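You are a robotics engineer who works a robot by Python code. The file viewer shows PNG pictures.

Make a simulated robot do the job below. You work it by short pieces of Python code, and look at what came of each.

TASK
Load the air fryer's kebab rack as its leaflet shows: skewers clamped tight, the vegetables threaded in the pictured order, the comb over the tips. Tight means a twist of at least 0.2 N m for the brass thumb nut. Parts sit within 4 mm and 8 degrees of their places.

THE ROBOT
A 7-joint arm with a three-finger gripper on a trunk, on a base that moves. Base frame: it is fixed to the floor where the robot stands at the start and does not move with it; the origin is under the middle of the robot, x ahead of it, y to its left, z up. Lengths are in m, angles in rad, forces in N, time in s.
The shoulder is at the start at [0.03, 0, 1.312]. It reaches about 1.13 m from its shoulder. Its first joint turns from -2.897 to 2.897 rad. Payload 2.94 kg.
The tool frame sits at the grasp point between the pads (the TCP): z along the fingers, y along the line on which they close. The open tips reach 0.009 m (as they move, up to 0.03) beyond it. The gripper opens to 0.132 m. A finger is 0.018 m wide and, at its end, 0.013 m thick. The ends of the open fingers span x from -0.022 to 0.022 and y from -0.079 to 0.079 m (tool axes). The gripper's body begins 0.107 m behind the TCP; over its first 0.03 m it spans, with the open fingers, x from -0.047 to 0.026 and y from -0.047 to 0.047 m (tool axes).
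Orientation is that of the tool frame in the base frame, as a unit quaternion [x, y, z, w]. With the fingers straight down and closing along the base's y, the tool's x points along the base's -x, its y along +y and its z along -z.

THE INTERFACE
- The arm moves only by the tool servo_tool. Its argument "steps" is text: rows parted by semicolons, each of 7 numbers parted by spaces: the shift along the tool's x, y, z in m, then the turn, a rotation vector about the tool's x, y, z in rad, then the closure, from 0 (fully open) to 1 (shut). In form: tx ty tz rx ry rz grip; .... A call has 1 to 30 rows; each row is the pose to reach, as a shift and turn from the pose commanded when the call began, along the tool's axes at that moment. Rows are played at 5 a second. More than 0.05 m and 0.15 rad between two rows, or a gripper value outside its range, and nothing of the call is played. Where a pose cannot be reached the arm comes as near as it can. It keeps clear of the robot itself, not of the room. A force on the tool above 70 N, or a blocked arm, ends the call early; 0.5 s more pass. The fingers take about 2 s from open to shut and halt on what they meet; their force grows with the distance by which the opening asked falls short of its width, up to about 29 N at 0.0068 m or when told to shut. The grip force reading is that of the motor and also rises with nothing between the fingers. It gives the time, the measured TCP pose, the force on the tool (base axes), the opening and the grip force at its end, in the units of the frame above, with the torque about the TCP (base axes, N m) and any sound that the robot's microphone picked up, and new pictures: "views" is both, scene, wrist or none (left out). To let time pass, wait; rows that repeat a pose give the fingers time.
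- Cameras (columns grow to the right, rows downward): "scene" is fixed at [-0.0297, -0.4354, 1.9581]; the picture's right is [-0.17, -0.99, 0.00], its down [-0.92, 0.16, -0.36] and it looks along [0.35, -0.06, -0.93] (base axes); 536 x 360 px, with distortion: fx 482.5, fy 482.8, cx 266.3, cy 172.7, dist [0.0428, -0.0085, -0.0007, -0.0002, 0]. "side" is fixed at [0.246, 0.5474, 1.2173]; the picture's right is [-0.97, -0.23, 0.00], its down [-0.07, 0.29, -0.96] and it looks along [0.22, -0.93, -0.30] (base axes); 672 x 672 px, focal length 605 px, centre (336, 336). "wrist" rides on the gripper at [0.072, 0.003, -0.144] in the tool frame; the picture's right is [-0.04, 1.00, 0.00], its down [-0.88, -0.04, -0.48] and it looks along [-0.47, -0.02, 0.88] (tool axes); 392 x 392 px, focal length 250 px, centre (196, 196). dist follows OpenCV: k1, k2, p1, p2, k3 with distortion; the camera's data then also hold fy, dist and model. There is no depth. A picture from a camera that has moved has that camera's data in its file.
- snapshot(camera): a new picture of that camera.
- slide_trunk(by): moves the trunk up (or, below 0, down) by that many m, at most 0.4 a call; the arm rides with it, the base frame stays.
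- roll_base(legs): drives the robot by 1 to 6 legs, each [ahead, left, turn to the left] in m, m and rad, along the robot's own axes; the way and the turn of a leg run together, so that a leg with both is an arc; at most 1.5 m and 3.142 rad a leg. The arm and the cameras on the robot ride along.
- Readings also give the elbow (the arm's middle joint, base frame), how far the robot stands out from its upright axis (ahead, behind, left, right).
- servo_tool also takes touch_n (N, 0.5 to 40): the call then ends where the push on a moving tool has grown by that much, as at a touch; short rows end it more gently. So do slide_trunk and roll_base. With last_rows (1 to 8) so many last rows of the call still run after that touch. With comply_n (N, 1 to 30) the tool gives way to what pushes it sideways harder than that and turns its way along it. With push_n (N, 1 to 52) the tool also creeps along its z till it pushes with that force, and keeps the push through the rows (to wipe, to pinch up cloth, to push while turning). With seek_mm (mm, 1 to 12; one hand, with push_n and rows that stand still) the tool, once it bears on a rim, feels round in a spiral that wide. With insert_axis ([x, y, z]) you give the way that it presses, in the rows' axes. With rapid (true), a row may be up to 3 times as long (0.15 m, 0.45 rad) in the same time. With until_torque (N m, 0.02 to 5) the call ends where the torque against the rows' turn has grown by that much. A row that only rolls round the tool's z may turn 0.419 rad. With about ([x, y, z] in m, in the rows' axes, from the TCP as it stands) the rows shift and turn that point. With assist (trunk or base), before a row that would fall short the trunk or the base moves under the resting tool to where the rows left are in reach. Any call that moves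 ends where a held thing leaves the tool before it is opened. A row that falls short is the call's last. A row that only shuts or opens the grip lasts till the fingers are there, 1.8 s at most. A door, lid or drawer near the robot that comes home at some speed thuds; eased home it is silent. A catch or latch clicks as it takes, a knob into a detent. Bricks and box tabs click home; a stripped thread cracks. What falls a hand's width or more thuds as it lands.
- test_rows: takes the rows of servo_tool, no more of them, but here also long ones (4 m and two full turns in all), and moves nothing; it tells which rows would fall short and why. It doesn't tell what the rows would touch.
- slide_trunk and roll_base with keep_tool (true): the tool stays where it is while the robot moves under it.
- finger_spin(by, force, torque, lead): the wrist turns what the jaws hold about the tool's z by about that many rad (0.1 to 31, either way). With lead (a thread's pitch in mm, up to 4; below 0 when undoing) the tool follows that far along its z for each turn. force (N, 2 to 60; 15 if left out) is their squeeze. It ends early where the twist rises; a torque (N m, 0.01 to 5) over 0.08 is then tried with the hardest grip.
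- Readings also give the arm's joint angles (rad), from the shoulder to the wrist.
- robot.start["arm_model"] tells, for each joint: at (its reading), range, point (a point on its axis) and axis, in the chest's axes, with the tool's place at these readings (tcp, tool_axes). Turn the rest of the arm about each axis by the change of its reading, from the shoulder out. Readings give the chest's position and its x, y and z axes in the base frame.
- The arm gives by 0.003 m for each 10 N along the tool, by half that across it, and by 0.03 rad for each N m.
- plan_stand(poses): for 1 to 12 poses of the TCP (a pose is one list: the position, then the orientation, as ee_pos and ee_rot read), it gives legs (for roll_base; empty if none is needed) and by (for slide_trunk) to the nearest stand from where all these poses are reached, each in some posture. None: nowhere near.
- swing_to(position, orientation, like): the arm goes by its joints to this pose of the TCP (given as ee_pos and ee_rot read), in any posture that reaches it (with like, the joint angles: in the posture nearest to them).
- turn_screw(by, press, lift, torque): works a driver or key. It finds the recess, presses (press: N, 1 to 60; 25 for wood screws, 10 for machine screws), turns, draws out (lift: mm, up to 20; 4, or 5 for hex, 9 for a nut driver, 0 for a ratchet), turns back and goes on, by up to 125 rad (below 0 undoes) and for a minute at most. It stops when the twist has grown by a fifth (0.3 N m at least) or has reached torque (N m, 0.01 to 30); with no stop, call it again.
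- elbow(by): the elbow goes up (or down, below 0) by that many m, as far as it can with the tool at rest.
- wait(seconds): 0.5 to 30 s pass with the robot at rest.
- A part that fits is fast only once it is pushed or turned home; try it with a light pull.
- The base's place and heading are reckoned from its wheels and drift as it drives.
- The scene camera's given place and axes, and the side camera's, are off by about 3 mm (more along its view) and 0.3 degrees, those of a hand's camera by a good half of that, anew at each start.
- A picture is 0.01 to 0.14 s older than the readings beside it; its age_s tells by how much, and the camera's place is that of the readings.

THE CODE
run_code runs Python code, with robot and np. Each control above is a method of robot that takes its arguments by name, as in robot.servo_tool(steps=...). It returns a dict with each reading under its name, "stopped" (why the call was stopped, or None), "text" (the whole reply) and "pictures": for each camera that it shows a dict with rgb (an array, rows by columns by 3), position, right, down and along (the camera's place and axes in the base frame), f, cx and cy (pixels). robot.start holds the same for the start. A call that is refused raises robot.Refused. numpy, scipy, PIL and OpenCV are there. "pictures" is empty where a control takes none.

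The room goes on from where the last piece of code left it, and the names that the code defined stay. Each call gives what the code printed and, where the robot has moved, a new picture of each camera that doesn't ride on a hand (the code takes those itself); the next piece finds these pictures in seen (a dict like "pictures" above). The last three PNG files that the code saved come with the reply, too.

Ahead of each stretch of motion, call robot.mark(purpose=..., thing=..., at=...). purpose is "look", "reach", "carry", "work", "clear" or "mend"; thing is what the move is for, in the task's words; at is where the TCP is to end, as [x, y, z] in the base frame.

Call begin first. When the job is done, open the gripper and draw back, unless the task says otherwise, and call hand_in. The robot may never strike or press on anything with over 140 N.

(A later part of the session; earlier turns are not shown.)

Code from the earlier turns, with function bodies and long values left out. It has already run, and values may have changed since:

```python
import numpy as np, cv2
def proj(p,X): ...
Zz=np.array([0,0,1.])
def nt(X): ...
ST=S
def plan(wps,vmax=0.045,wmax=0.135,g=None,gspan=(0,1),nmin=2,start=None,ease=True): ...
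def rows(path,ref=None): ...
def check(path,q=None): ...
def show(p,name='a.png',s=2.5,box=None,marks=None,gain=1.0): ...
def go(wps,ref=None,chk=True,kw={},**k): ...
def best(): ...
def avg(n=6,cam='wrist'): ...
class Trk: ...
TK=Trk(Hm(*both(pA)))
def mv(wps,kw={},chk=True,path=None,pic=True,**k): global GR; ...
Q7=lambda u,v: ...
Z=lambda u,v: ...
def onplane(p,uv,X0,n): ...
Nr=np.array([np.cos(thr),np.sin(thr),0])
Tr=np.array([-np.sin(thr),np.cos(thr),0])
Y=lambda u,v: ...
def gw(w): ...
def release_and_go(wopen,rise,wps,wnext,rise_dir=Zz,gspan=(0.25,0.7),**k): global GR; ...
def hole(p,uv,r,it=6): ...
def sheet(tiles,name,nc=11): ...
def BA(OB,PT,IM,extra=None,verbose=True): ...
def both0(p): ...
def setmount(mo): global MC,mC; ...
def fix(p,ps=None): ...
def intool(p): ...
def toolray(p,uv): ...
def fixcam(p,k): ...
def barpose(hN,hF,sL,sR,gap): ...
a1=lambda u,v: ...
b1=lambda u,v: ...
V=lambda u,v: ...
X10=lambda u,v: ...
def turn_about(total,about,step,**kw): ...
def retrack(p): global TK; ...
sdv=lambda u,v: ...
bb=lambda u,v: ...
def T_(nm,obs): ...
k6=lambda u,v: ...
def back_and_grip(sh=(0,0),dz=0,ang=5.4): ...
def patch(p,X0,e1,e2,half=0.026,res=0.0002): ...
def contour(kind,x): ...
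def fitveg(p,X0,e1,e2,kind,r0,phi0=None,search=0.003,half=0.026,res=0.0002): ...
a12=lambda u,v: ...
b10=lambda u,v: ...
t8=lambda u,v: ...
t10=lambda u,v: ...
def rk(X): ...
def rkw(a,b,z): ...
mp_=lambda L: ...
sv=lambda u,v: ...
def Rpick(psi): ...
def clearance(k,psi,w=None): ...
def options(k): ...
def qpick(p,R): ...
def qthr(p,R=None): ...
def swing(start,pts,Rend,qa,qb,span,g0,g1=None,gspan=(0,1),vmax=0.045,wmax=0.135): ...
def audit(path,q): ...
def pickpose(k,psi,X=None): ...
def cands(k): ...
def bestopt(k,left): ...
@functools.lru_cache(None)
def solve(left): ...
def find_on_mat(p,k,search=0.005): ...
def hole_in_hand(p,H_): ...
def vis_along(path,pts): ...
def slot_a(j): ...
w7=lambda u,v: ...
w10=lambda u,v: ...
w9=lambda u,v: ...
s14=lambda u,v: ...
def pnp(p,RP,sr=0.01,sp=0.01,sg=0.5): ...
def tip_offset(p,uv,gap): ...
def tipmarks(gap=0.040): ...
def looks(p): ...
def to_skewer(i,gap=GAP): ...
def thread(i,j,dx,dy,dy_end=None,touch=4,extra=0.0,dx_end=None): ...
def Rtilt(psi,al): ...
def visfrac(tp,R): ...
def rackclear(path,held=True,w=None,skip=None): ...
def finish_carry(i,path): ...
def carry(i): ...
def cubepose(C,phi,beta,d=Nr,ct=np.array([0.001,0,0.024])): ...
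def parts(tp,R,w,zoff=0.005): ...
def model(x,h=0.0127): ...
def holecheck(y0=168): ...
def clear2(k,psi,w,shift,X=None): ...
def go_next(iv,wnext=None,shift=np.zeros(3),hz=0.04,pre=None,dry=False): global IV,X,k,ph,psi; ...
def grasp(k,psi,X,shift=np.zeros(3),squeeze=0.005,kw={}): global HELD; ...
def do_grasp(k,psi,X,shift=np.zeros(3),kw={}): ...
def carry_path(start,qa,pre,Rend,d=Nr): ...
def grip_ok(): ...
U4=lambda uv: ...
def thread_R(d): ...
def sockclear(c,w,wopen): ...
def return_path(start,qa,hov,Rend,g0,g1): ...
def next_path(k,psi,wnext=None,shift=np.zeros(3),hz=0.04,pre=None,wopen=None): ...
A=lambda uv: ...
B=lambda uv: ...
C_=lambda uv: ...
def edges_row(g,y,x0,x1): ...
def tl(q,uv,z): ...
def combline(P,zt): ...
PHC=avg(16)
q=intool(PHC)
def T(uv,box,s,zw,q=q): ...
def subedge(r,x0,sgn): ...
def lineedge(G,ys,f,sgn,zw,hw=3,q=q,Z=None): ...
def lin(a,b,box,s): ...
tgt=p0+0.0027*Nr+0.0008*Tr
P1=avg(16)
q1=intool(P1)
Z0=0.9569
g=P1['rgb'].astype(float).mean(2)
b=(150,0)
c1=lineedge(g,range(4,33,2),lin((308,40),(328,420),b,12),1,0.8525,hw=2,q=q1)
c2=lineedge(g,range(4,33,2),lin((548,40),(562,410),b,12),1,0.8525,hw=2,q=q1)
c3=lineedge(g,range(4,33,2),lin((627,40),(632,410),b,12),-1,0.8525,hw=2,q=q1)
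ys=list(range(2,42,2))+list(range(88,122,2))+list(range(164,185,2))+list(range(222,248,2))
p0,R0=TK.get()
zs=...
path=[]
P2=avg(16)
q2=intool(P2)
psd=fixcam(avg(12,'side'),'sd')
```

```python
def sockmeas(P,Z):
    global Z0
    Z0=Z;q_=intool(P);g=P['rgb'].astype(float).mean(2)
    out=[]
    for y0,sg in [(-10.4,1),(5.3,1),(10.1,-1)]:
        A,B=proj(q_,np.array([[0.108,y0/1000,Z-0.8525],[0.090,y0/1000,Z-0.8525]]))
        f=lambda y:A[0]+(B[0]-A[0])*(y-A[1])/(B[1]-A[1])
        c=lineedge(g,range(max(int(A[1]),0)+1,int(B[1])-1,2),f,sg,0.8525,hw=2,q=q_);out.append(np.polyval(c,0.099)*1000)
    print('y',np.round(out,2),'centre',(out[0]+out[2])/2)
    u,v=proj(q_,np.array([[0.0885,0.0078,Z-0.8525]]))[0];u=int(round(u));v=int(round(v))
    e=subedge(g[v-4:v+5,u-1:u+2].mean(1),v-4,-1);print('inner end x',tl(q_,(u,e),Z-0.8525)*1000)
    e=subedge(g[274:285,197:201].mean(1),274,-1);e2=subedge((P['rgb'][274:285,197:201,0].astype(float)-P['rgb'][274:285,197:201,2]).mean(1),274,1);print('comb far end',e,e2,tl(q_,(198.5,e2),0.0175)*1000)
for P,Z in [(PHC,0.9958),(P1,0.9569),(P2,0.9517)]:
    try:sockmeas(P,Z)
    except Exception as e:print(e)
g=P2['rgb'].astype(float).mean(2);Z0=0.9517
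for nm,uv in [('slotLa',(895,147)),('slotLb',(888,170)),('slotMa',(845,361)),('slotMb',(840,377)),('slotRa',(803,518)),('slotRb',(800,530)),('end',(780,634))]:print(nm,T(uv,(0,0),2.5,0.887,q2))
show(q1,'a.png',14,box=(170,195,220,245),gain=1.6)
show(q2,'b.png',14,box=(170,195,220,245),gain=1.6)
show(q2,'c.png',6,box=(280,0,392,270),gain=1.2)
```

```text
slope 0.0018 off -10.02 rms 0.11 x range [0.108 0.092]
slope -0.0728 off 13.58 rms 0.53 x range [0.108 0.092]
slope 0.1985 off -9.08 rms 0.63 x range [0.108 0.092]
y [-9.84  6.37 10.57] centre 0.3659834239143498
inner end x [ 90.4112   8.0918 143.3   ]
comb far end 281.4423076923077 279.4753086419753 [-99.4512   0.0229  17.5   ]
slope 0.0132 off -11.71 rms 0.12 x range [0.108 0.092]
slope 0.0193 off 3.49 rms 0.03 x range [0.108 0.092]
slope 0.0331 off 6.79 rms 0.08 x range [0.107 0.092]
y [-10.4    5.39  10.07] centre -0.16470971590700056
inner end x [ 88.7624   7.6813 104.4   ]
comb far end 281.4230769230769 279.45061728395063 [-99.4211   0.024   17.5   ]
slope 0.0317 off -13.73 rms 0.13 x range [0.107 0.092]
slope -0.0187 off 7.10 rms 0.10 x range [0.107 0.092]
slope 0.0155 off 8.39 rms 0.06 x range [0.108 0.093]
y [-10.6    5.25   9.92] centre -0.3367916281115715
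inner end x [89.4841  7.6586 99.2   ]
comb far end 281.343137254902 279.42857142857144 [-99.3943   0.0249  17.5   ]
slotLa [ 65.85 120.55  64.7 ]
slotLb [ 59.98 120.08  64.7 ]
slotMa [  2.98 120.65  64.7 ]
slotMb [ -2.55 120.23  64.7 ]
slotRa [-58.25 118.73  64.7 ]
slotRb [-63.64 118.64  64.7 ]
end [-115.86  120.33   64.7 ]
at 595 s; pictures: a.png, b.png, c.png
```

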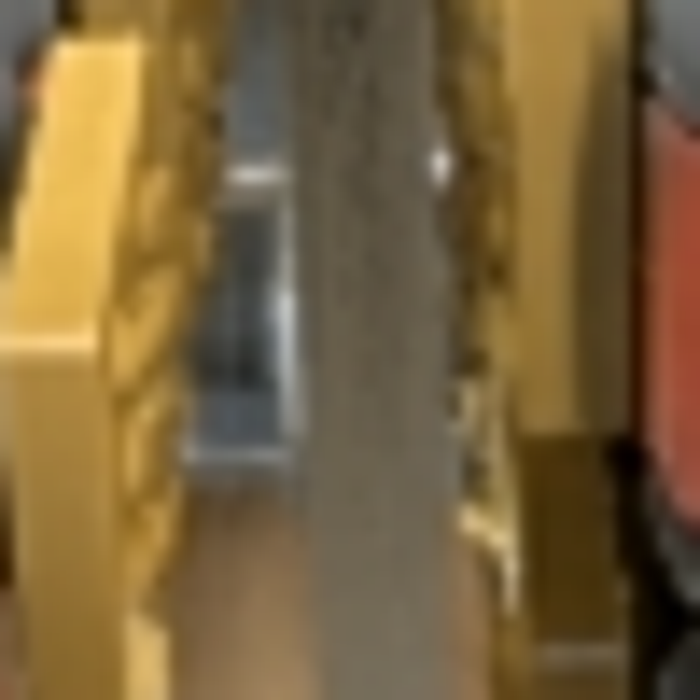

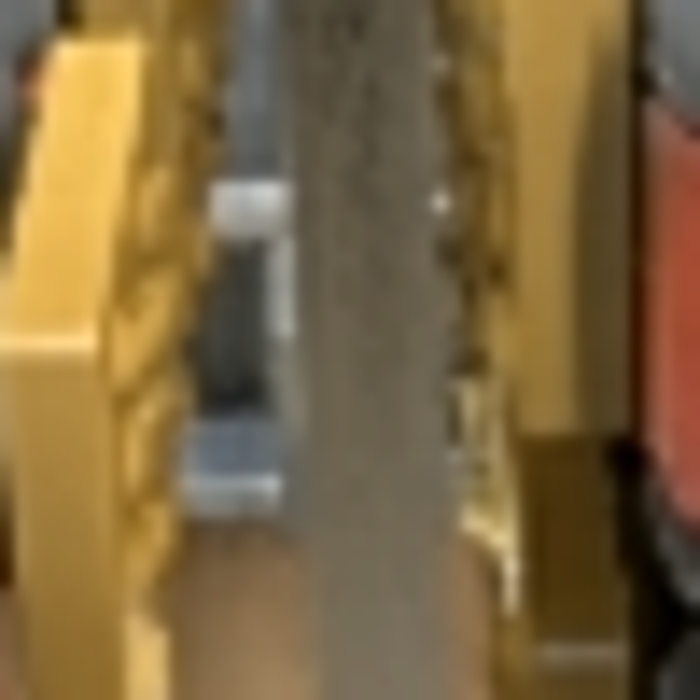

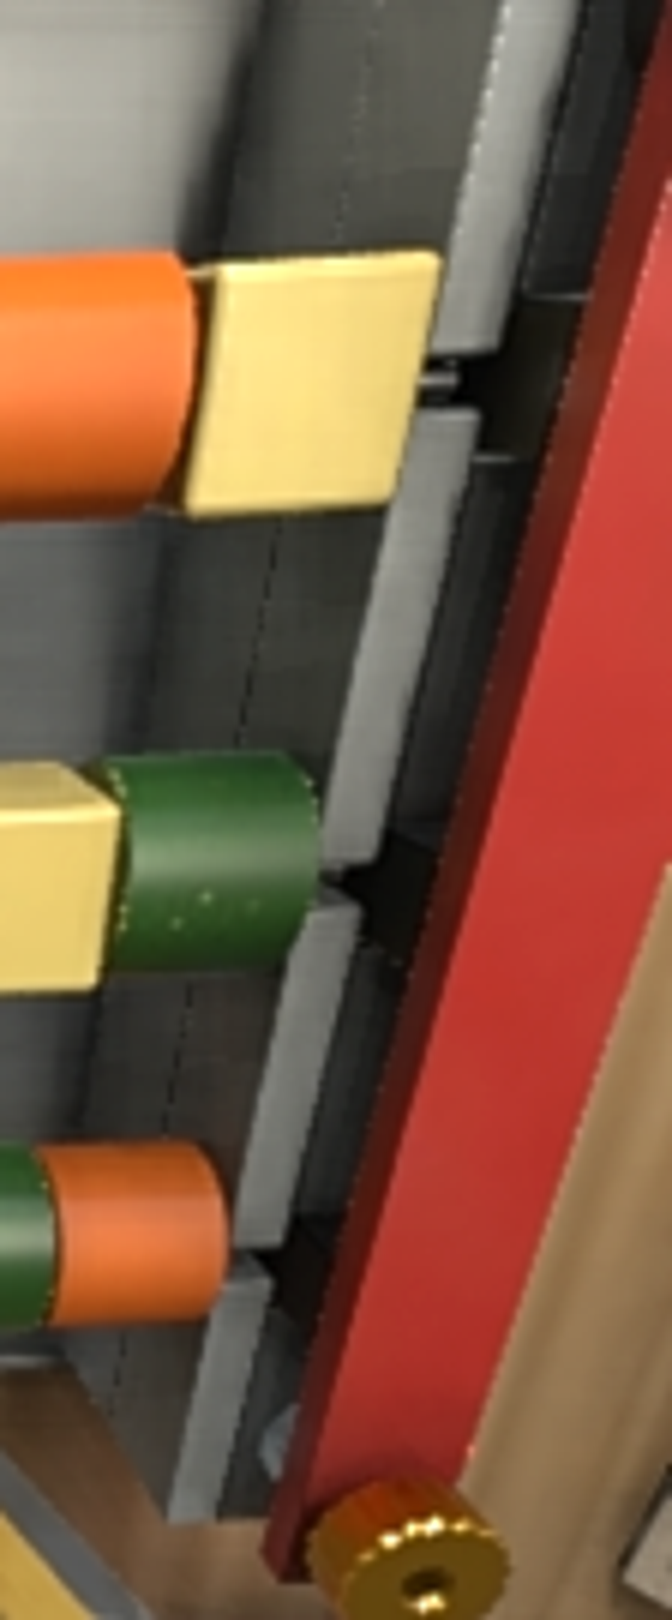

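```python
psc=fixcam(avg(24,'scene'),'sc');show(psc,'a.png',14,box=(365,230,445,290),gain=1.5)
psd=fixcam(avg(24,'side'),'sd');show(psd,'b.png',16,box=(495,285,565,360),gain=1.4)
print(ST.get('force'),ST.get('torque'))
print({k:v for k,v in ST.items() if k not in ('pictures','text')})
```

```text
[0.6, 0.3, -3.1] None
{'stopped': "stopped in row 6: the force on the tool changed by as much as was asked; the commanded pose now lies on the row's line, as far along as the tool got", 'time_s': 595.1, 'ee_pos': [0.1391, -0.7392, 0.9517], 'ee_rot': [0.819, 0.573, -0.001, 0.002], 'force': [0.6, 0.3, -3.1], 'ft_torque': [-0.02, -0.05, -0.01], 'width': 0.0079, 'grasp_force': 29.0, 'joint angles': [1.271, 0.216, 0.401, 1.475, 0.0, 1.042, 0.649], 'elbow': [0.0254, -0.3719, 1.3929], "joints allow a turn about the tool's z of": [2.269, -3.665], 'trunk travel left (down, up)': [-0.079, 0.461], 'robot x, y, heading': [-0.0669, -0.1749, -0.003], 'stands out': [0.27, 0.294, 0.273, 0.626], 'chest position': [-0.0647, -0.1719, 1.0139], 'chest axes': [[1.0, -0.0026, -0.0018], [0.0026, 1.0, 0.0034], [0.0018, -0.0034, 1.0]], 'stopped in row 6': "the force on the tool changed by as much as was asked; the commanded pose now lies on the row's line, as far along as the tool got"}
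at 595 s; pictures: a.png, b.png
```

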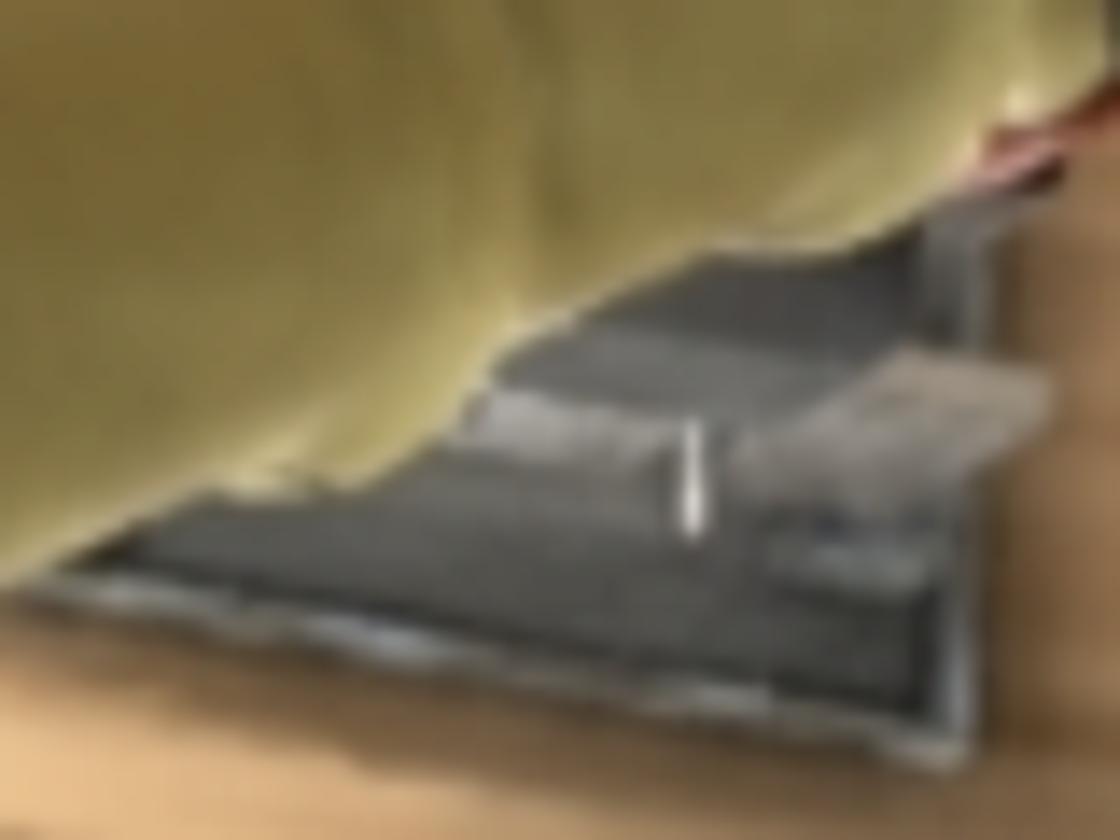

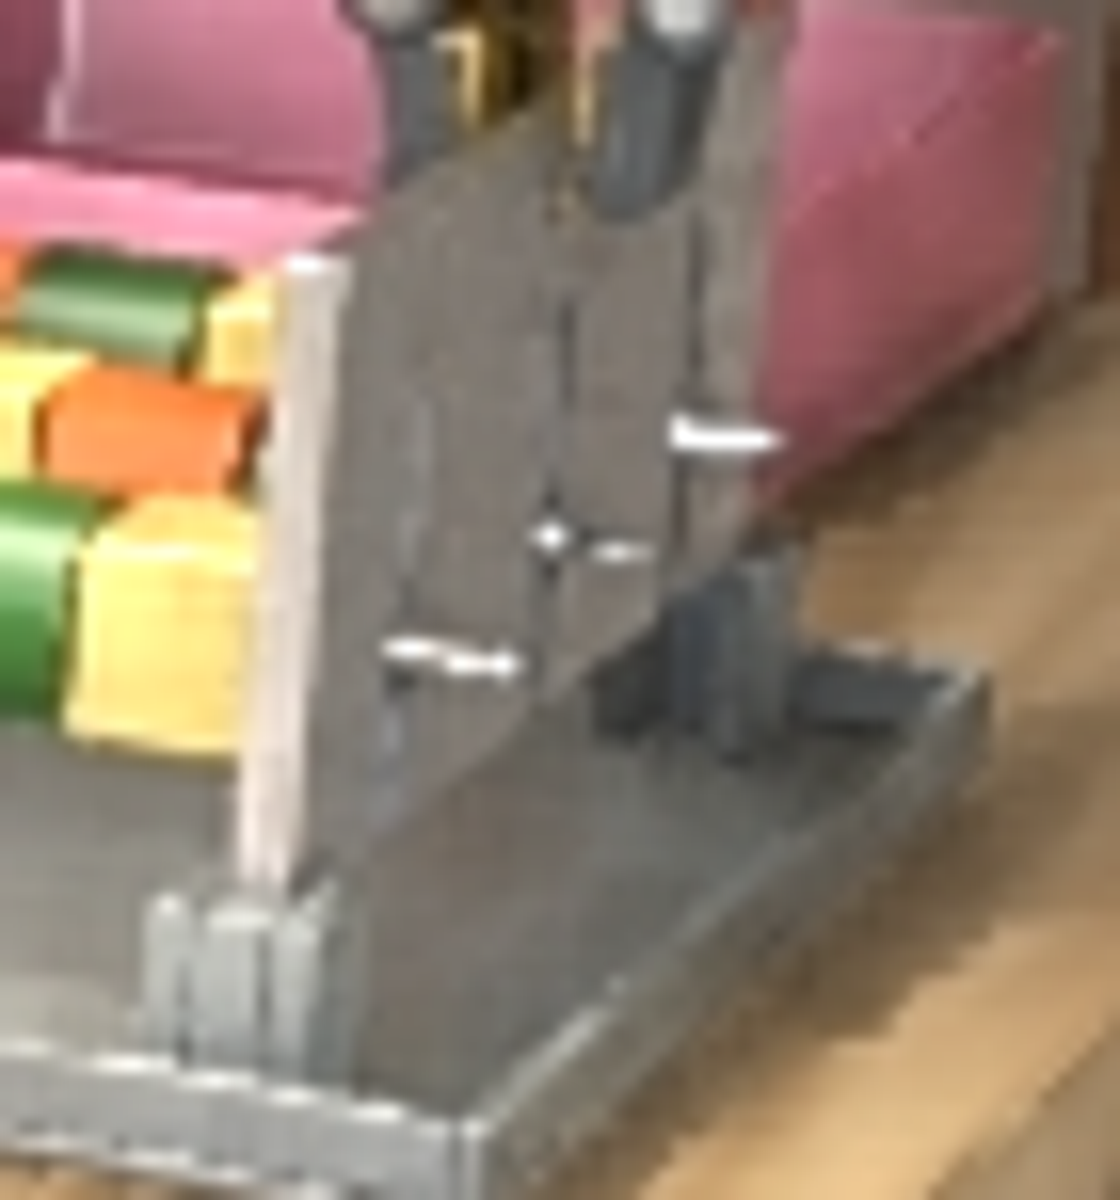

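```python
gs=psd['rgb'].astype(float).mean(2)
np.set_printoptions(linewidth=200)
print(np.arange(501,521))
for y in range(336,353):print(y,gs[y,501:521].round().astype(int))
def onb(uv,bb):return rk(onplane(psd,uv,rkw(0,bb,0),Tr))
for y in range(304,340,3):
    c=int(round(514.0-(y-302)*0.085))
    a_=subedge(gs[y,c-4:c+1],c-4,1);b_=subedge(gs[y,c:c+5],c,-1)
    print(y,round(a_,2),round(b_,2),(onb((a_,y),0.1)*1000).round(1),(onb((b_,y),0.1)*1000).round(1))
```

```text
[501 502 503 504 505 506 507 508 509 510 511 512 513 514 515 516 517 518 519 520]
336 [ 92  90  90  91  92  92  89  85 108 171 154 149 129  93  89  88  88  91  86  78]
337 [ 94  96  98  97  99  98  92  86 113 171 155 152 121  90  88  89  89  83  79  77]
338 [100 101 101 100 101 103  98  97 118 164 156 160 112  80  77  88  88  81  80  79]
339 [ 99 100 100  99 101 103 111 109 119 153 142 158  87  73  85  84  82  84  82  80]
340 [101 102  99  99 112 112 111 104 112 129 129 130  74  87 114  88  81  84  82  80]
341 [102 102 100 126 164 134 103 121 139 142 132 124 105 135 110  87  88  85  82  81]
342 [103 103 101 134 143 137 121 155 164 166 157 135 144 129 107  91  91  82  81  79]
343 [104 104 102 133 135 133 126 141 140 139 118 140 150 143  89  83  92  81  80  79]
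344 [103 103 102 131 137 135 133 137 137 137 105 135 140 124  83  88  91  80  78  78]
345 [101 102 103 132 136 122 136 137 136 138 107 132 135 119  89  90  90  81  81  81]
346 [108 105 105 133 133 114 134 133 133 135 101 129 129 113  90  92  88  80  80  80]
347 [118 108 109 129 128 106 129 130 129 135  91 129 131 108  84  87  87  79  78  77]
348 [118 117 128 122 125 115 121 127 127 128  94 122 125  94  84  89  84  74  78  77]
349 [115 113 119 114 118 100 125 120 119 115  99 119 120  90  84  88  78  77  77  77]
350 [126 119 117 109 110  80 108 104 109 107  99 108 111  85  81  86  75  76  76  76]
351 [162 175 178 162 158 103 116 109 107 104  88  97  98  82  84  82  70  74  78  77]
352 [123 124 126 130 136 150 162 175 161 153 117 111 107  85  82  81  64  69  72  74]
304 512.57 515.67 [-133.6  100.   926.7] [-139.6  100.   927.5]
307 510.67 515.44 [-130.4  100.   920.2] [-139.6  100.   921.5]
310 511.5 515.2 [-132.5  100.   914.5] [-139.7  100.   915.5]
313 510.7 514.81 [-131.5  100.   908.3] [-139.5  100.   909.5]
316 511.1 514.56 [-132.8  100.   902.4] [-139.5  100.   903.4]
code181:3: RuntimeWarning: invalid value encountered in scalar divide
  d=sgn*np.diff(r);i=d.argmax();lo=max(i-1,0);w=np.clip(d[lo:i+2],0,None);return (w*np.arange(lo,lo+len(w))).sum()/w.sum()+0.5+x0
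319 nan 514.41 [nan nan nan] [-139.8  100.   897.4]
322 510.45 514.25 [-132.6  100.   890.2] [-140.   100.   891.3]
325 510.5 514.08 [-133.2  100.   884.1] [-140.2  100.   885.3]
328 510.4 513.68 [-133.5  100.   878. ] [-139.9  100.   879.1]
331 509.77 513.45 [-132.8  100.   871.8] [-140.  100.  873.]
334 509.19 513.38 [-132.2  100.   865.5] [-140.4  100.   866.9]
337 509.19 513.04 [-132.7  100.   859.4] [-140.3  100.   860.7]
at 595 s; pictures: none, as the robot has not moved
```

```python
print(onb((508.85,344),0.110)*1000)
Z0=0.9517
mk=[[x,y,Z0-z] for x in (-0.0875,-0.1095) for y in (-0.0107,) for z in (0.8525,)]+[[-0.0875,-0.0107,Z0-0.826]]+[[-0.0612,-0.0185,Z0-0.877]]
print(proj(q2,np.array(mk)))
show(q2,'a.png',24,box=(178,200,210,240),gain=1.6,marks=np.array(mk))
g=P2['rgb'].astype(float).mean(2)
print(np.arange(183,204))
for y in range(204,234):print(y,g[y,183:204].round().astype(int))
```

```text
[-136.3138  110.      848.1811]
[[188.2277 217.1338]
 [189.243  232.7118]
 [188.8468 205.3342]
 [178.3588 208.8689]]
[183 184 185 186 187 188 189 190 191 192 193 194 195 196 197 198 199 200 201 202 203]
204 [53 47 39 57 61 58 57 58 50 50 53 53 48 46 53 55 56 62 54 40 45]
205 [46 52 55 56 60 57 56 60 51 50 54 53 51 44 53 55 57 61 59 42 38]
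206 [47 51 51 53 56 53 52 63 51 50 54 53 48 45 52 54 56 59 55 40 32]
207 [50 49 55 61 63 64 64 66 51 52 54 50 47 50 54 54 55 58 53 43 42]
208 [ 51  54  97 110 110 120 120  93  55  52  56  51  47  47  53  54  54  57  69  50  50]
209 [ 51  57 103 108 105 114 115  90  53  50  55  52  48  47  50  54  55  65  99  59  50]
210 [ 59  66  99 100  95  97  96  80  52  51  55  53  53  49  51  54  55  59  64  52  48]
211 [63 73 81 86 86 84 85 76 52 53 56 52 54 52 52 52 57 60 53 50 40]
212 [62 71 56 53 54 48 73 90 57 52 56 53 54 51 52 54 57 59 41 35 37]
213 [60 69 48 36 37 44 81 93 57 51 56 56 55 50 52 55 58 60 41 30 39]
214 [56 57 44 37 36 44 80 91 57 52 56 53 55 51 50 54 57 60 52 43 38]
215 [54 41 38 36 35 44 78 90 57 52 57 53 54 52 51 54 56 59 58 51 30]
216 [54 38 39 39 37 45 79 95 59 53 57 54 54 52 53 55 56 58 59 58 35]
217 [56 40 40 37 37 46 79 97 61 54 58 58 55 52 54 55 56 58 62 57 42]
218 [50 39 40 38 37 45 76 99 64 54 58 58 56 53 54 54 59 60 60 48 45]
219 [36 35 40 36 37 43 62 78 62 56 58 59 56 56 54 54 59 60 58 52 45]
220 [36 33 37 34 35 41 61 72 63 57 58 59 56 53 54 54 58 61 59 47 36]
221 [46 31 33 32 30 38 64 74 65 58 59 59 56 54 55 57 60 61 56 41 36]
222 [53 29 28 29 23 30 56 73 68 59 59 60 57 54 56 58 61 61 57 64 73]
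223 [60 30 23 21 22 30 53 73 71 59 59 60 58 58 56 58 61 61 55 53 86]
224 [59 39 35 37 44 44 54 71 72 59 59 60 58 58 57 58 62 63 61 45 83]
225 [72 66 62 64 61 63 64 69 69 59 59 60 59 59 58 59 62 64 61 42 73]
226 [70 66 64 64 62 65 67 67 64 59 59 60 59 59 58 58 62 63 61 49 67]
227 [77 70 66 66 63 66 66 63 62 59 60 61 61 60 59 60 62 64 65 76 69]
228 [80 76 69 66 67 68 71 61 60 60 60 61 62 61 61 61 62 62 63 68 63]
229 [ 92  91  90  89  91  98 106  67  60  60  61  60  59  61  62  61  61  62  63  70  72]
230 [78 83 80 77 72 76 85 61 60 60 60 60 59 61 62 61 61 62 62 67 71]
231 [66 73 73 71 63 66 68 59 60 60 60 61 61 61 64 62 62 63 63 69 92]
232 [ 44  45  49  49  47  50  53  57  59  62  61  61  62  61  63  63  63  63  62  71 104]
233 [41 46 49 46 50 55 52 53 59 62 63 63 64 63 64 63 64 64 63 66 70]
at 595 s; pictures: a.png
```

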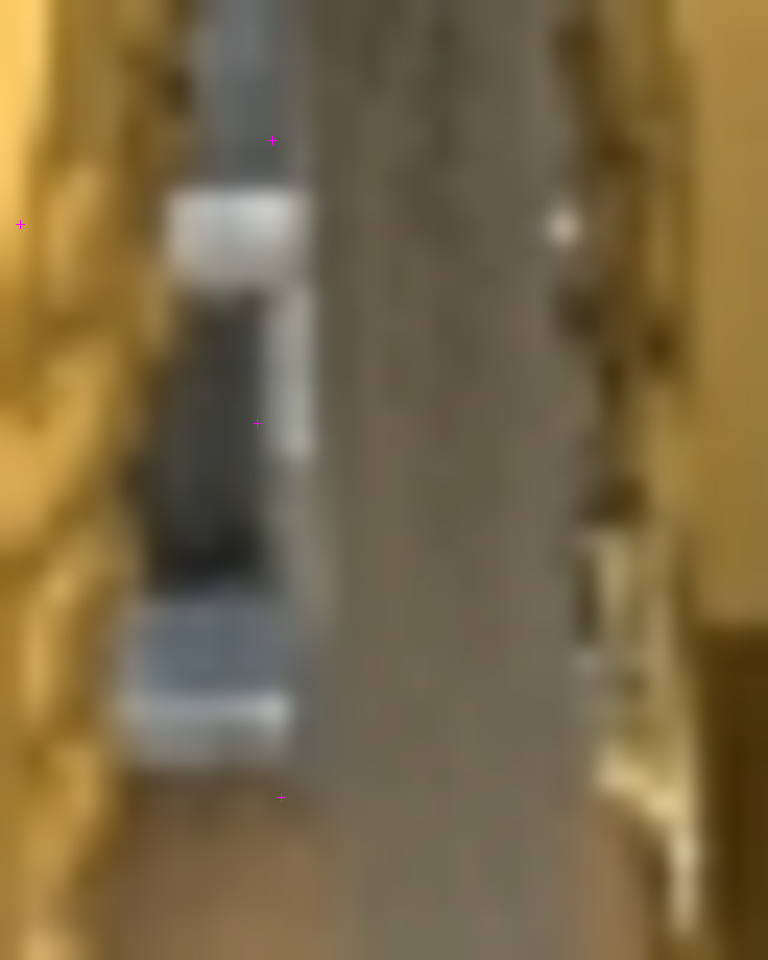

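```python
im=psc['rgb'].astype(float);gg=im.mean(2);C=im[:,:,0]-im[:,:,2]
print(np.arange(430,444))
for y in range(253,267):print(y,C[y,430:444].round().astype(int),gg[y,430:444].round().astype(int))
print(np.arange(409,420))
for y in range(258,271):print(y,gg[y,409:420].round().astype(int))
for bb in (-0.100,):
    for zt in (0.9342,):
        print(proj(psc,np.array([rkw(-0.1363+0.004,bb,zt),rkw(-0.1363-0.004,bb,zt),rkw(-0.1363-0.004,bb,zt-0.03),rkw(-0.1363-0.004,bb-0.002,zt),rkw(-0.1363-0.004,bb,zt-0.002),rkw(-0.1363-0.012,-0.063,0.878)])))
print(T((187,209.4),(0,0),1,0.877,q2))
```

```text
[430 431 432 433 434 435 436 437 438 439 440 441 442 443]
253 [ 6  7  6  6  9 14 21 27 31 33 35 37 39 42] [43 39 38 48 58 52 44 45 53 58 61 64 68 71]
254 [10  9  9  9 10 15 21 26 29 32 35 37 40 42] [56 48 46 53 59 52 46 46 52 57 61 65 69 72]
255 [13 14 13 12 14 17 21 25 27 31 34 38 40 42] [82 74 72 72 71 63 57 54 56 60 63 67 71 75]
256 [16 16 16 16 16 18 20 22 25 28 33 37 40 43] [92 93 93 92 90 85 81 78 76 73 69 70 74 77]
257 [17 17 17 18 18 18 19 20 22 26 32 36 40 43] [91 94 95 95 95 93 92 92 90 84 73 70 74 77]
258 [14 15 16 16 17 17 18 18 20 25 31 37 41 43] [85 91 91 93 93 92 93 93 92 85 72 68 72 75]
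259 [12 13 13 14 14 16 16 17 20 25 32 37 41 43] [88 90 87 85 85 87 89 89 89 82 69 66 69 72]
260 [10 11 11 11 12 14 15 18 22 27 34 38 41 43] [87 88 86 85 86 89 89 83 79 72 63 64 68 70]
261 [ 9  9  9 10 11 13 17 21 26 30 36 39 41 43] [83 83 84 86 88 88 86 76 68 64 63 67 69 71]
262 [ 9  9  8 10 12 16 20 26 30 34 37 40 41 43] [78 79 82 85 83 76 68 62 61 63 67 70 72 74]
263 [ 8  8  8  9 12 18 24 29 33 35 38 39 42 43] [73 76 79 78 67 58 55 55 60 65 67 71 73 76]
264 [ 8  7  7  9 13 20 26 30 33 35 38 39 42 43] [68 69 70 66 55 48 49 53 60 64 67 71 73 77]
265 [ 6  5  6  8 13 19 26 30 33 35 37 40 42 43] [62 62 62 59 53 47 47 53 59 63 67 70 73 77]
266 [ 4  4  4  7 12 19 25 30 33 35 38 39 41 43] [53 54 57 54 50 44 44 51 56 61 65 69 72 75]
[409 410 411 412 413 414 415 416 417 418 419]
258 [67 67 68 69 70 71 72 74 74 73 70]
259 [82 79 77 78 77 81 77 76 76 75 73]
260 [ 94  95  95  93  92 107  82  72  74  81  79]
261 [ 91  96  95  86  87 118  80  65  76  87  84]
262 [ 85  85  76  66  77 114  76  68  79  86  82]
263 [ 76  71  63  59  77 117  80  68  73  77  77]
264 [ 70  66  62  59  79 124  84  64  67  72  73]
265 [ 70  67  64  61  85 136  88  60  61  64  65]
266 [ 71  70  67  62  85 134  85  58  55  54  53]
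267 [ 66  68  67  64  80 118  77  56  53  51  46]
268 [58 59 60 58 61 75 59 55 54 51 50]
269 [55 54 54 52 51 52 52 54 54 51 51]
270 [52 51 51 50 49 49 51 52 51 48 49]
[[440.1995 256.3342]
 [440.0103 260.0362]
 [435.4054 262.6449]
 [440.9707 260.2103]
 [439.6954 260.2146]
 [414.5327 265.286 ]]
[-62.16  -9.84  74.7 ]
at 595 s; pictures: none, as the robot has not moved
```

```python
p0,R0=TK.get();print(rk(p0))
p=p0-0.0017*Zz
robot.mark(purpose='work',thing='comb',at=p.round(4).tolist())
P3=mv(None,path=[(p,R0,1.0)]*4,chk=False)
print(nt(np.array(ST['force'])),ST['ft_torque'],'torque in rack axes',np.array(ST['ft_torque'])@Nr,np.array(ST['ft_torque'])@Tr)
P3=avg(12);sockmeas(P3,ST['ee_pos'][2])
```

```text
[-0.1362 -0.0011  0.9515]
t 596.0 stop None ntz [ 0.3993 -0.638   0.9512] F [-1.1, -2.8, 0.4] T [0.13, -0.03, -0.01] w 0.0079 gf 28.9 
  q [1.272, 0.222, 0.4, 1.471, 0.003, 1.047, 0.646] elbow [ 0.1615 -0.3372  1.3918] chest z 1.0139 {'mean force': [-0.58, -1.86, 0.56]}
   ['mean force: [-0.58, -1.86, 0.56]']
  resid mm [ 0.1 -0.3  0.9] mrad [ 3.1 -1.1  0.6] to target [ 0.1 -0.3  0.9]
[-0.0025 -3.0083  0.4   ] [0.13, -0.03, -0.01] torque in rack axes 0.1323630389286983 0.01673397518702283
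slope 0.0441 off -14.96 rms 0.16 x range [0.107 0.092]
slope -0.0174 off 6.94 rms 0.11 x range [0.107 0.092]
slope 0.0150 off 8.42 rms 0.07 x range [0.108 0.093]
y [-10.59   5.22   9.91] centre -0.34283939536474506
inner end x [89.4127  7.6516 98.7   ]
comb far end 281.5 279.43589743589746 [-99.4033   0.0246  17.5   ]
at 596 s; pictures: scene, side
```

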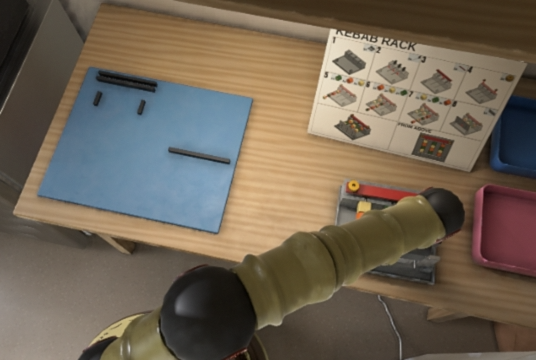

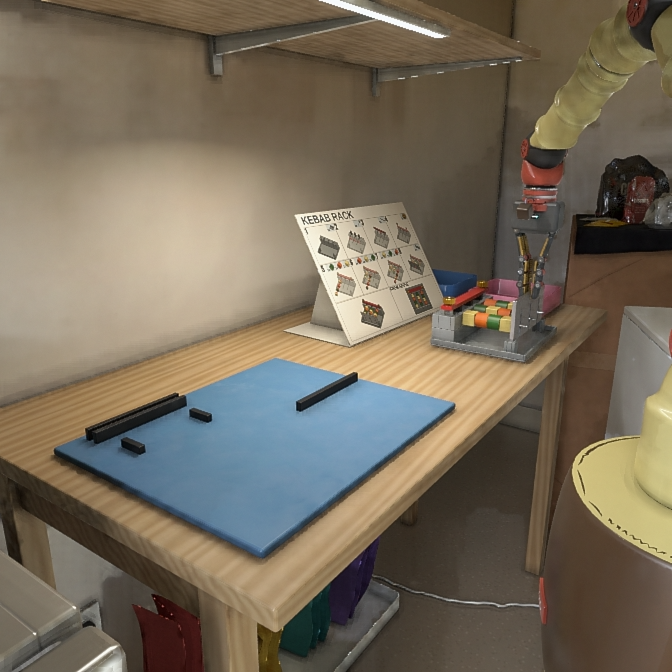

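```python
p0,R0=TK.get();print(rk(p0))
p=p0+0.0022*Zz-0.0012*Tr
robot.mark(purpose='carry',thing='comb',at=p.round(4).tolist())
P4=mv(None,path=[(p,R0,1.0)]*3,chk=False)
P4=avg(12);sockmeas(P4,ST['ee_pos'][2])
```

```text
[-0.1361 -0.0013  0.9502]
t 596.8 stop None ntz [ 0.3995 -0.6377  0.9515] F [-1.1, 1.2, -2.3] T [0.04, -0.02, 0.05] w 0.0079 gf 29.1 
  q [1.271, 0.22, 0.4, 1.471, 0.0, 1.045, 0.648] elbow [ 0.1594 -0.3347  1.3927] chest z 1.0139 {'mean force': [-0.49, -0.68, -2.07]}
   ['mean force: [-0.49, -0.68, -2.07]']
  resid mm [ 1.   1.3 -1.2] mrad [-1.4  0.4 -0.1] to target [ 1.   1.3 -1.2]
slope 0.0125 off -12.28 rms 0.16 x range [0.107 0.092]
slope -0.0214 off 7.20 rms 0.15 x range [0.107 0.092]
slope -0.0004 off 9.63 rms 0.09 x range [0.108 0.093]
y [-11.04   5.08   9.58] centre -0.7288497122407449
inner end x [90.0452  7.6759 99.    ]
comb far end 281.5 279.4512195121951 [-99.4219   0.0239  17.5   ]
at 597 s; pictures: scene, side
```

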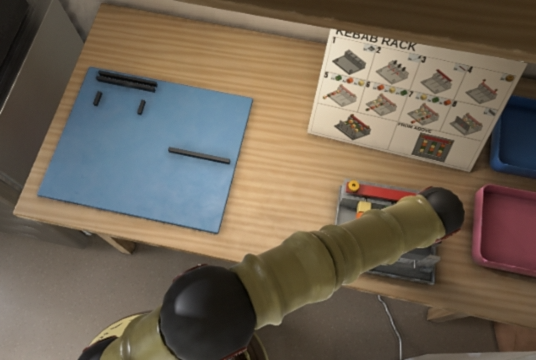

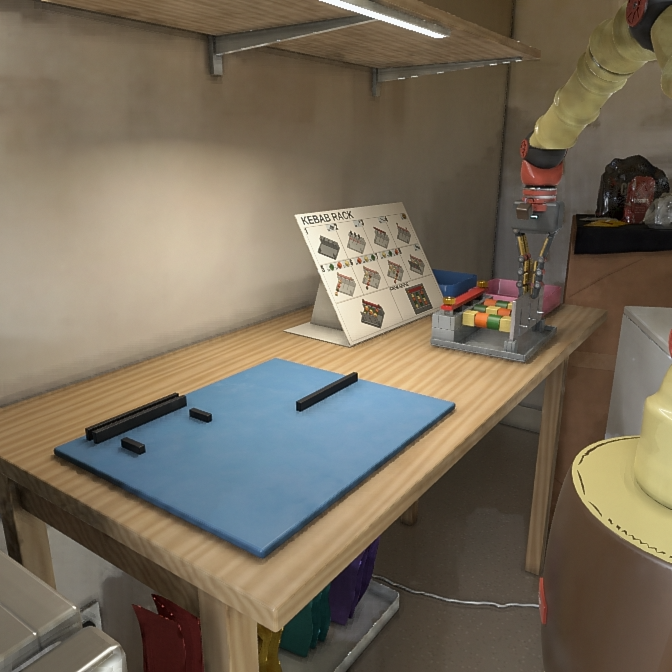

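```python
p0,R0=TK.get();print(rk(p0))
z0=p0[2]
dz=[0.0006,0.0006,-0.0006,-0.0018,-0.003,-0.0042,-0.0062,-0.0097,-0.014,-0.0185,-0.022,-0.0243,-0.0258,-0.0268,-0.0278,-0.0288,-0.0298,-0.0308]
path=[(p0-0.0006*Tr-0.0004*Nr+d*Zz,R0,1.0) for d in dz]
robot.mark(purpose='carry',thing='comb',at=[round(path[-1][0][0],4),round(path[-1][0][1],4),0.924])
P5=mv(None,path=path,kw=dict(touch_n=3.5),chk=False)
P5=avg(16);q5=intool(P5)
try:sockmeas(P5,ST['ee_pos'][2])
except Exception as e:print(e)
show(q5,'a.png',2.5)
psd=fixcam(avg(16,'side'),'sd');show(psd,'b.png',16,box=(495,285,565,360),gain=1.4)
```

```text
[-0.1358 -0.002   0.952 ]
t 601.1 stop stopped in row 18: the force on the tool changed by as much as was asked; the commanded pose now lies on the row's line, as far along as the tool got ntz [ 0.3991 -0.6386  0.9246] F [0.0, -0.2, -3.2] T [0.02, -0.01, 0.01] w 0.0079 gf 28.6 
  q [1.271, 0.236, 0.424, 1.484, 0.0, 0.991, 0.648] elbow [ 0.1667 -0.3462  1.3854] chest z 1.0138 {}
   ["stopped in row 18: the force on the tool changed by as much as was asked; the commanded pose now lies on the row's line, as far along as the tool got"]
  resid mm [0. 0. 0.] mrad [-0.8 -0.7 -0.8] to target [0.8 0.5 3. ]
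slope 0.0232 off -13.20 rms 0.13 x range [0.105 0.092]
slope -0.0200 off 7.05 rms 0.14 x range [0.105 0.091]
slope 0.0292 off 6.57 rms 0.00 x range [0.105 0.092]
y [-10.9    5.06   9.46] centre -0.7206343988595441
inner end x [89.9616  8.1358 72.1   ]
comb far end 281.2352941176471 279.4431818181818 [-99.4121   0.0243  17.5   ]
at 601 s; pictures: scene, side, a.png, b.png
```

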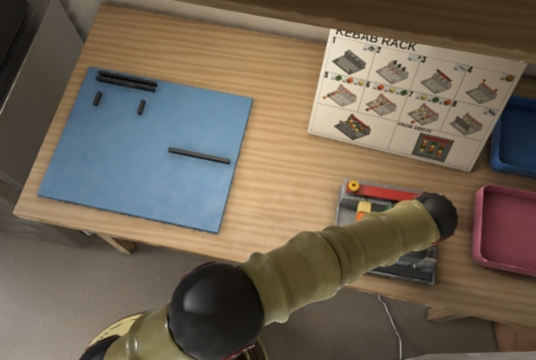

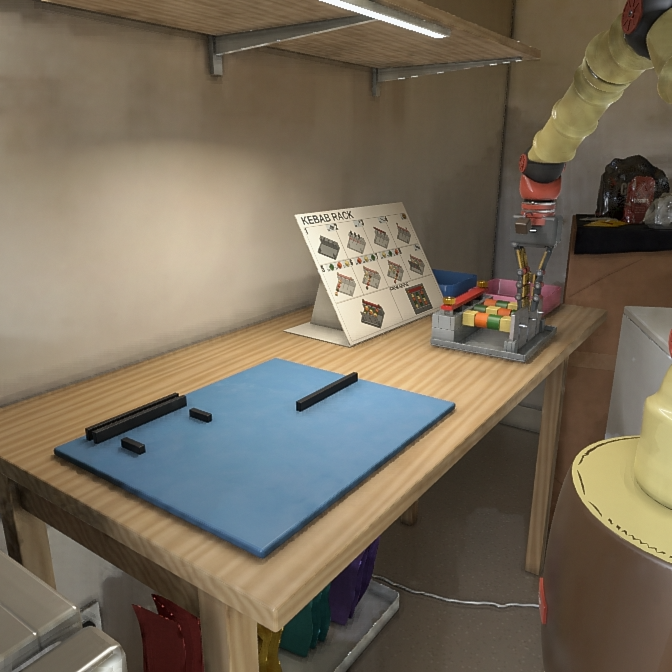

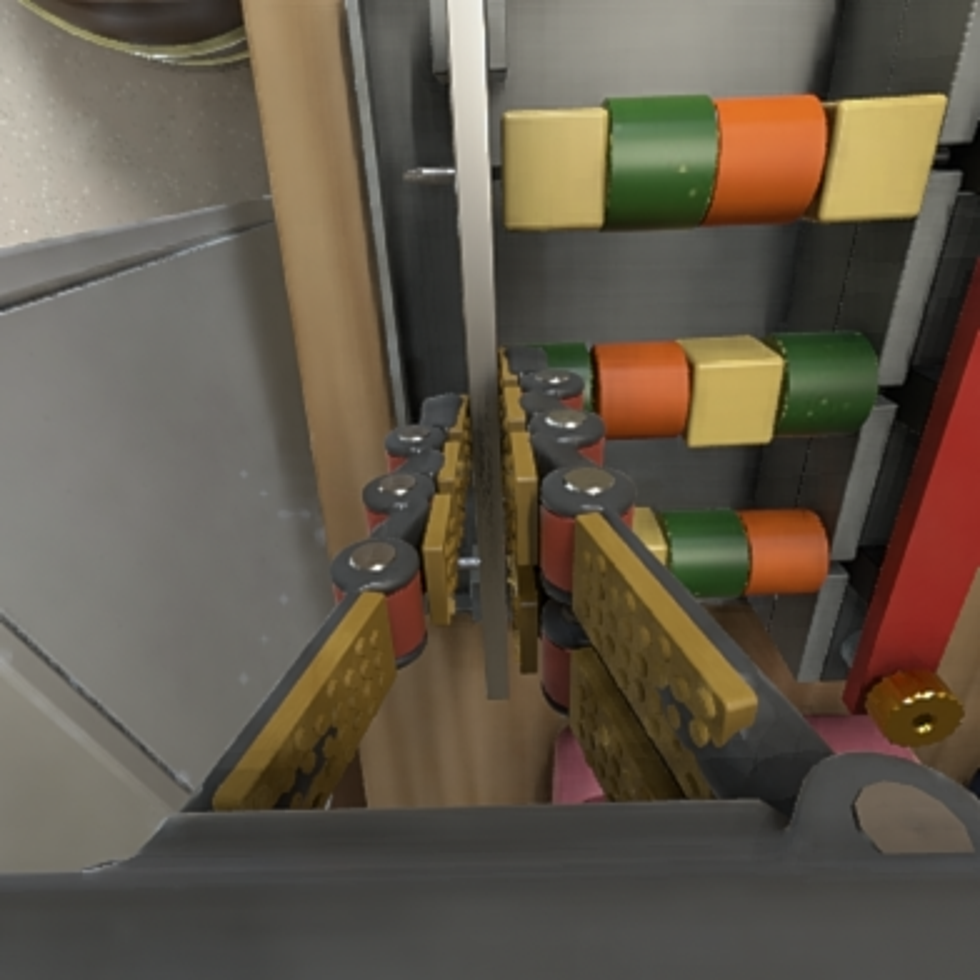

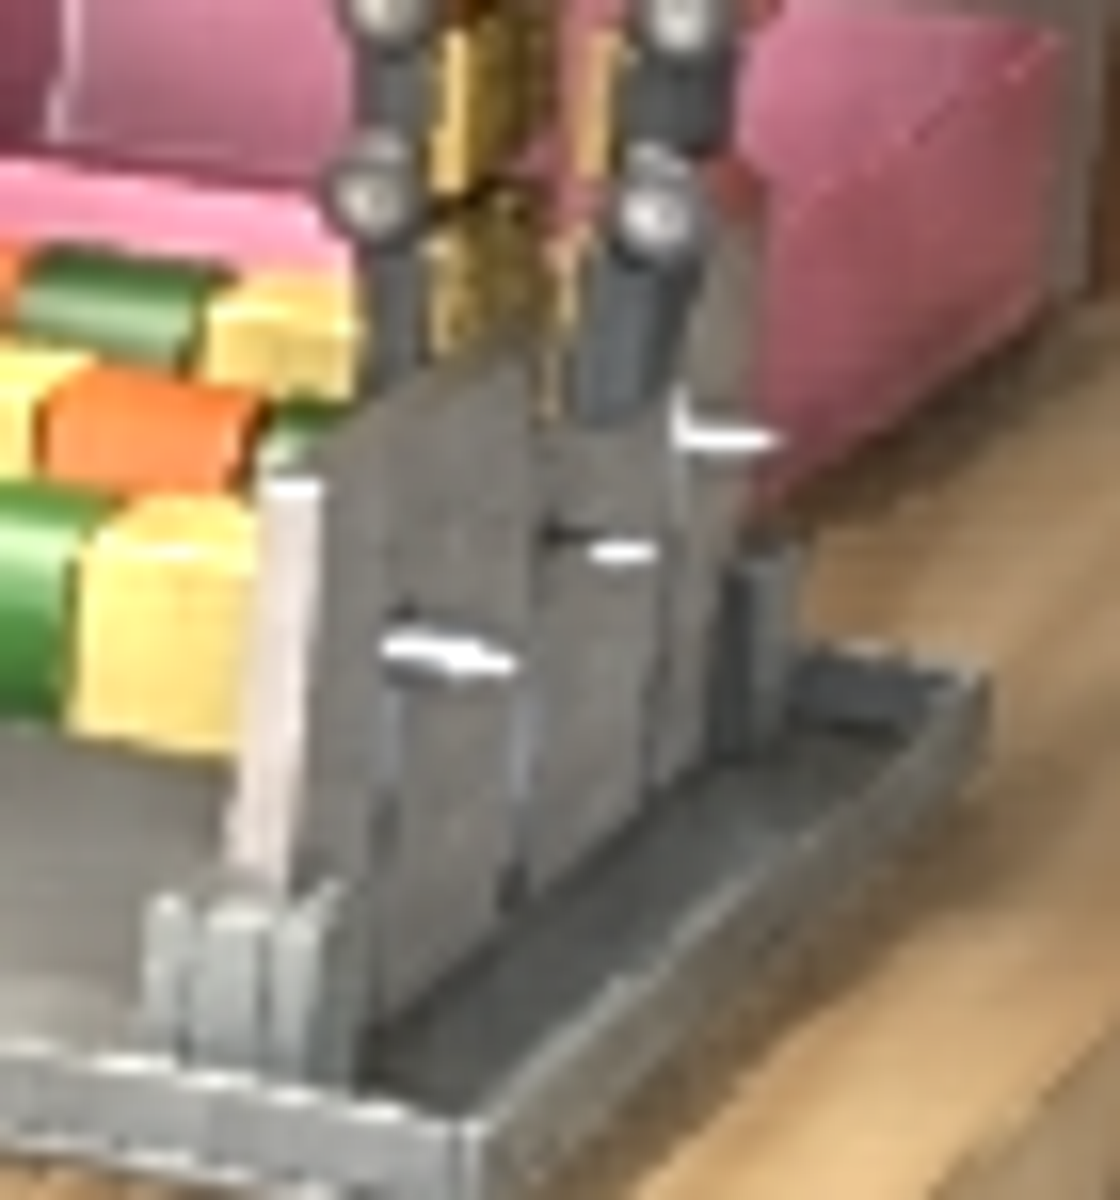

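```python
p0,R0=TK.get();print(rk(p0),gw(0.018))
g1=gw(0.018)
p1=p0-0.0006*Zz
fin=rkw(-0.15,0.26,1.07)
robot.mark(purpose='clear',thing='comb',at=fin.round(4).tolist())
path=[(p1,R0,1.0),(p1,R0,g1),(p1,R0,g1)]
P6=mv(None,path=path,chk=False)
show(intool(P6),'a.png',2.5)
pth=plan([(p1+0.035*Zz,R0),(p1+0.09*Zz+0.04*Tr,None),(fin,R0)],start=TK.get(),g=0.0,gspan=(0.2,1))
print(len(pth),[ (rk(a).round(3).tolist(),round(float(c),2)) for a,b_,c in pth])
print(robot.test_rows(steps=rows(pth,TK.get()))['text'][:400])
check(pth)
```

```text
[-0.1354 -0.0022  0.9242] 0.8639455782312926
t 602.2 stop None ntz [ 0.3995 -0.6376  0.9236] F [0.8, 0.0, 0.2] T [0.01, -0.02, -0.03] w 0.0178 gf 0.0 
  q [1.271, 0.237, 0.424, 1.482, 0.0, 0.993, 0.649] elbow [ 0.1687 -0.3466  1.385 ] chest z 1.0139 {'mean force': [-0.57, 0.06, 0.0]}
   ['mean force: [-0.57, 0.06, 0.0]']
  resid mm [-0.5  0.9 -0. ] mrad [-0.2  1.   0.1] to target [-0.5  0.9 -0. ]
9 [([-0.135, -0.002, 0.946], 0.86), ([-0.135, 0.009, 0.987], 0.84), ([-0.135, 0.042, 1.016], 0.72), ([-0.137, 0.081, 1.036], 0.6), ([-0.139, 0.122, 1.051], 0.48), ([-0.142, 0.164, 1.061], 0.36), ([-0.145, 0.208, 1.067], 0.24), ([-0.149, 0.245, 1.07], 0.12), ([-0.15, 0.26, 1.07], 0.0)]
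every row is in reach
rows 9 shelf 0.168 ikerr 0.0 qend [ 0.91 -0.26  0.37  1.84  0.    1.2   1.01] maxdq [0.07 0.08 0.03 0.07 0.   0.07 0.07]
at 602 s; pictures: scene, side, a.png
```

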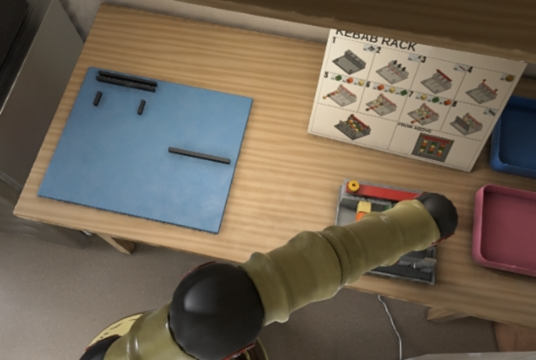

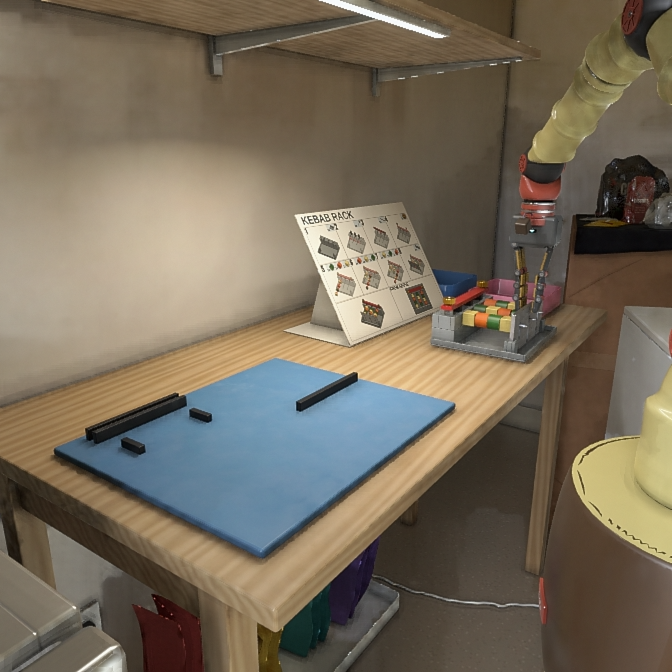

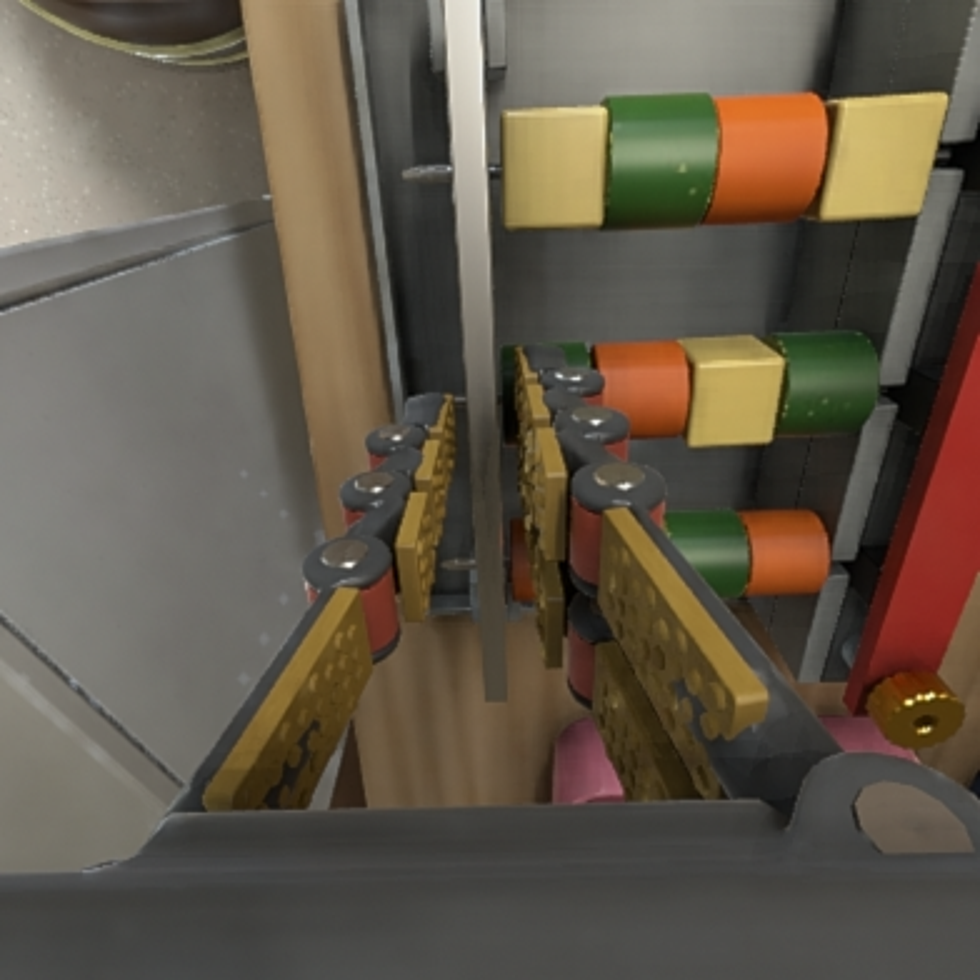

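```python
P7=mv(None,path=pth+[pth[-1]],chk=False)
P7=avg(16)
show(P7,'a.png',5,box=(110,150,330,330))
psd=fixcam(avg(16,'side'),'sd');show(psd,'b.png',8,box=(425,270,570,370),gain=1.2)
psc=fixcam(avg(16,'scene'),'sc');show(psc,'c.png',5,box=(300,20,535,300),gain=1.2)
```

```text
t 604.7 stop None ntz [ 0.3794 -0.3777  1.0735] F [-0.1, -0.6, 0.2] T [-0.02, 0.02, 0.02] w 0.1315 gf 0.0 
  q [0.906, -0.269, 0.365, 1.838, 0.003, 1.204, 1.012] elbow [ 0.0286 -0.173   1.4497] chest z 1.015 {}
  resid mm [-0.3 -0.5  3. ] mrad [ 2.4 -2.4  0.1] to target [-0.3 -0.5  3. ]
at 605 s; pictures: scene, side, a.png, b.png, c.png
```

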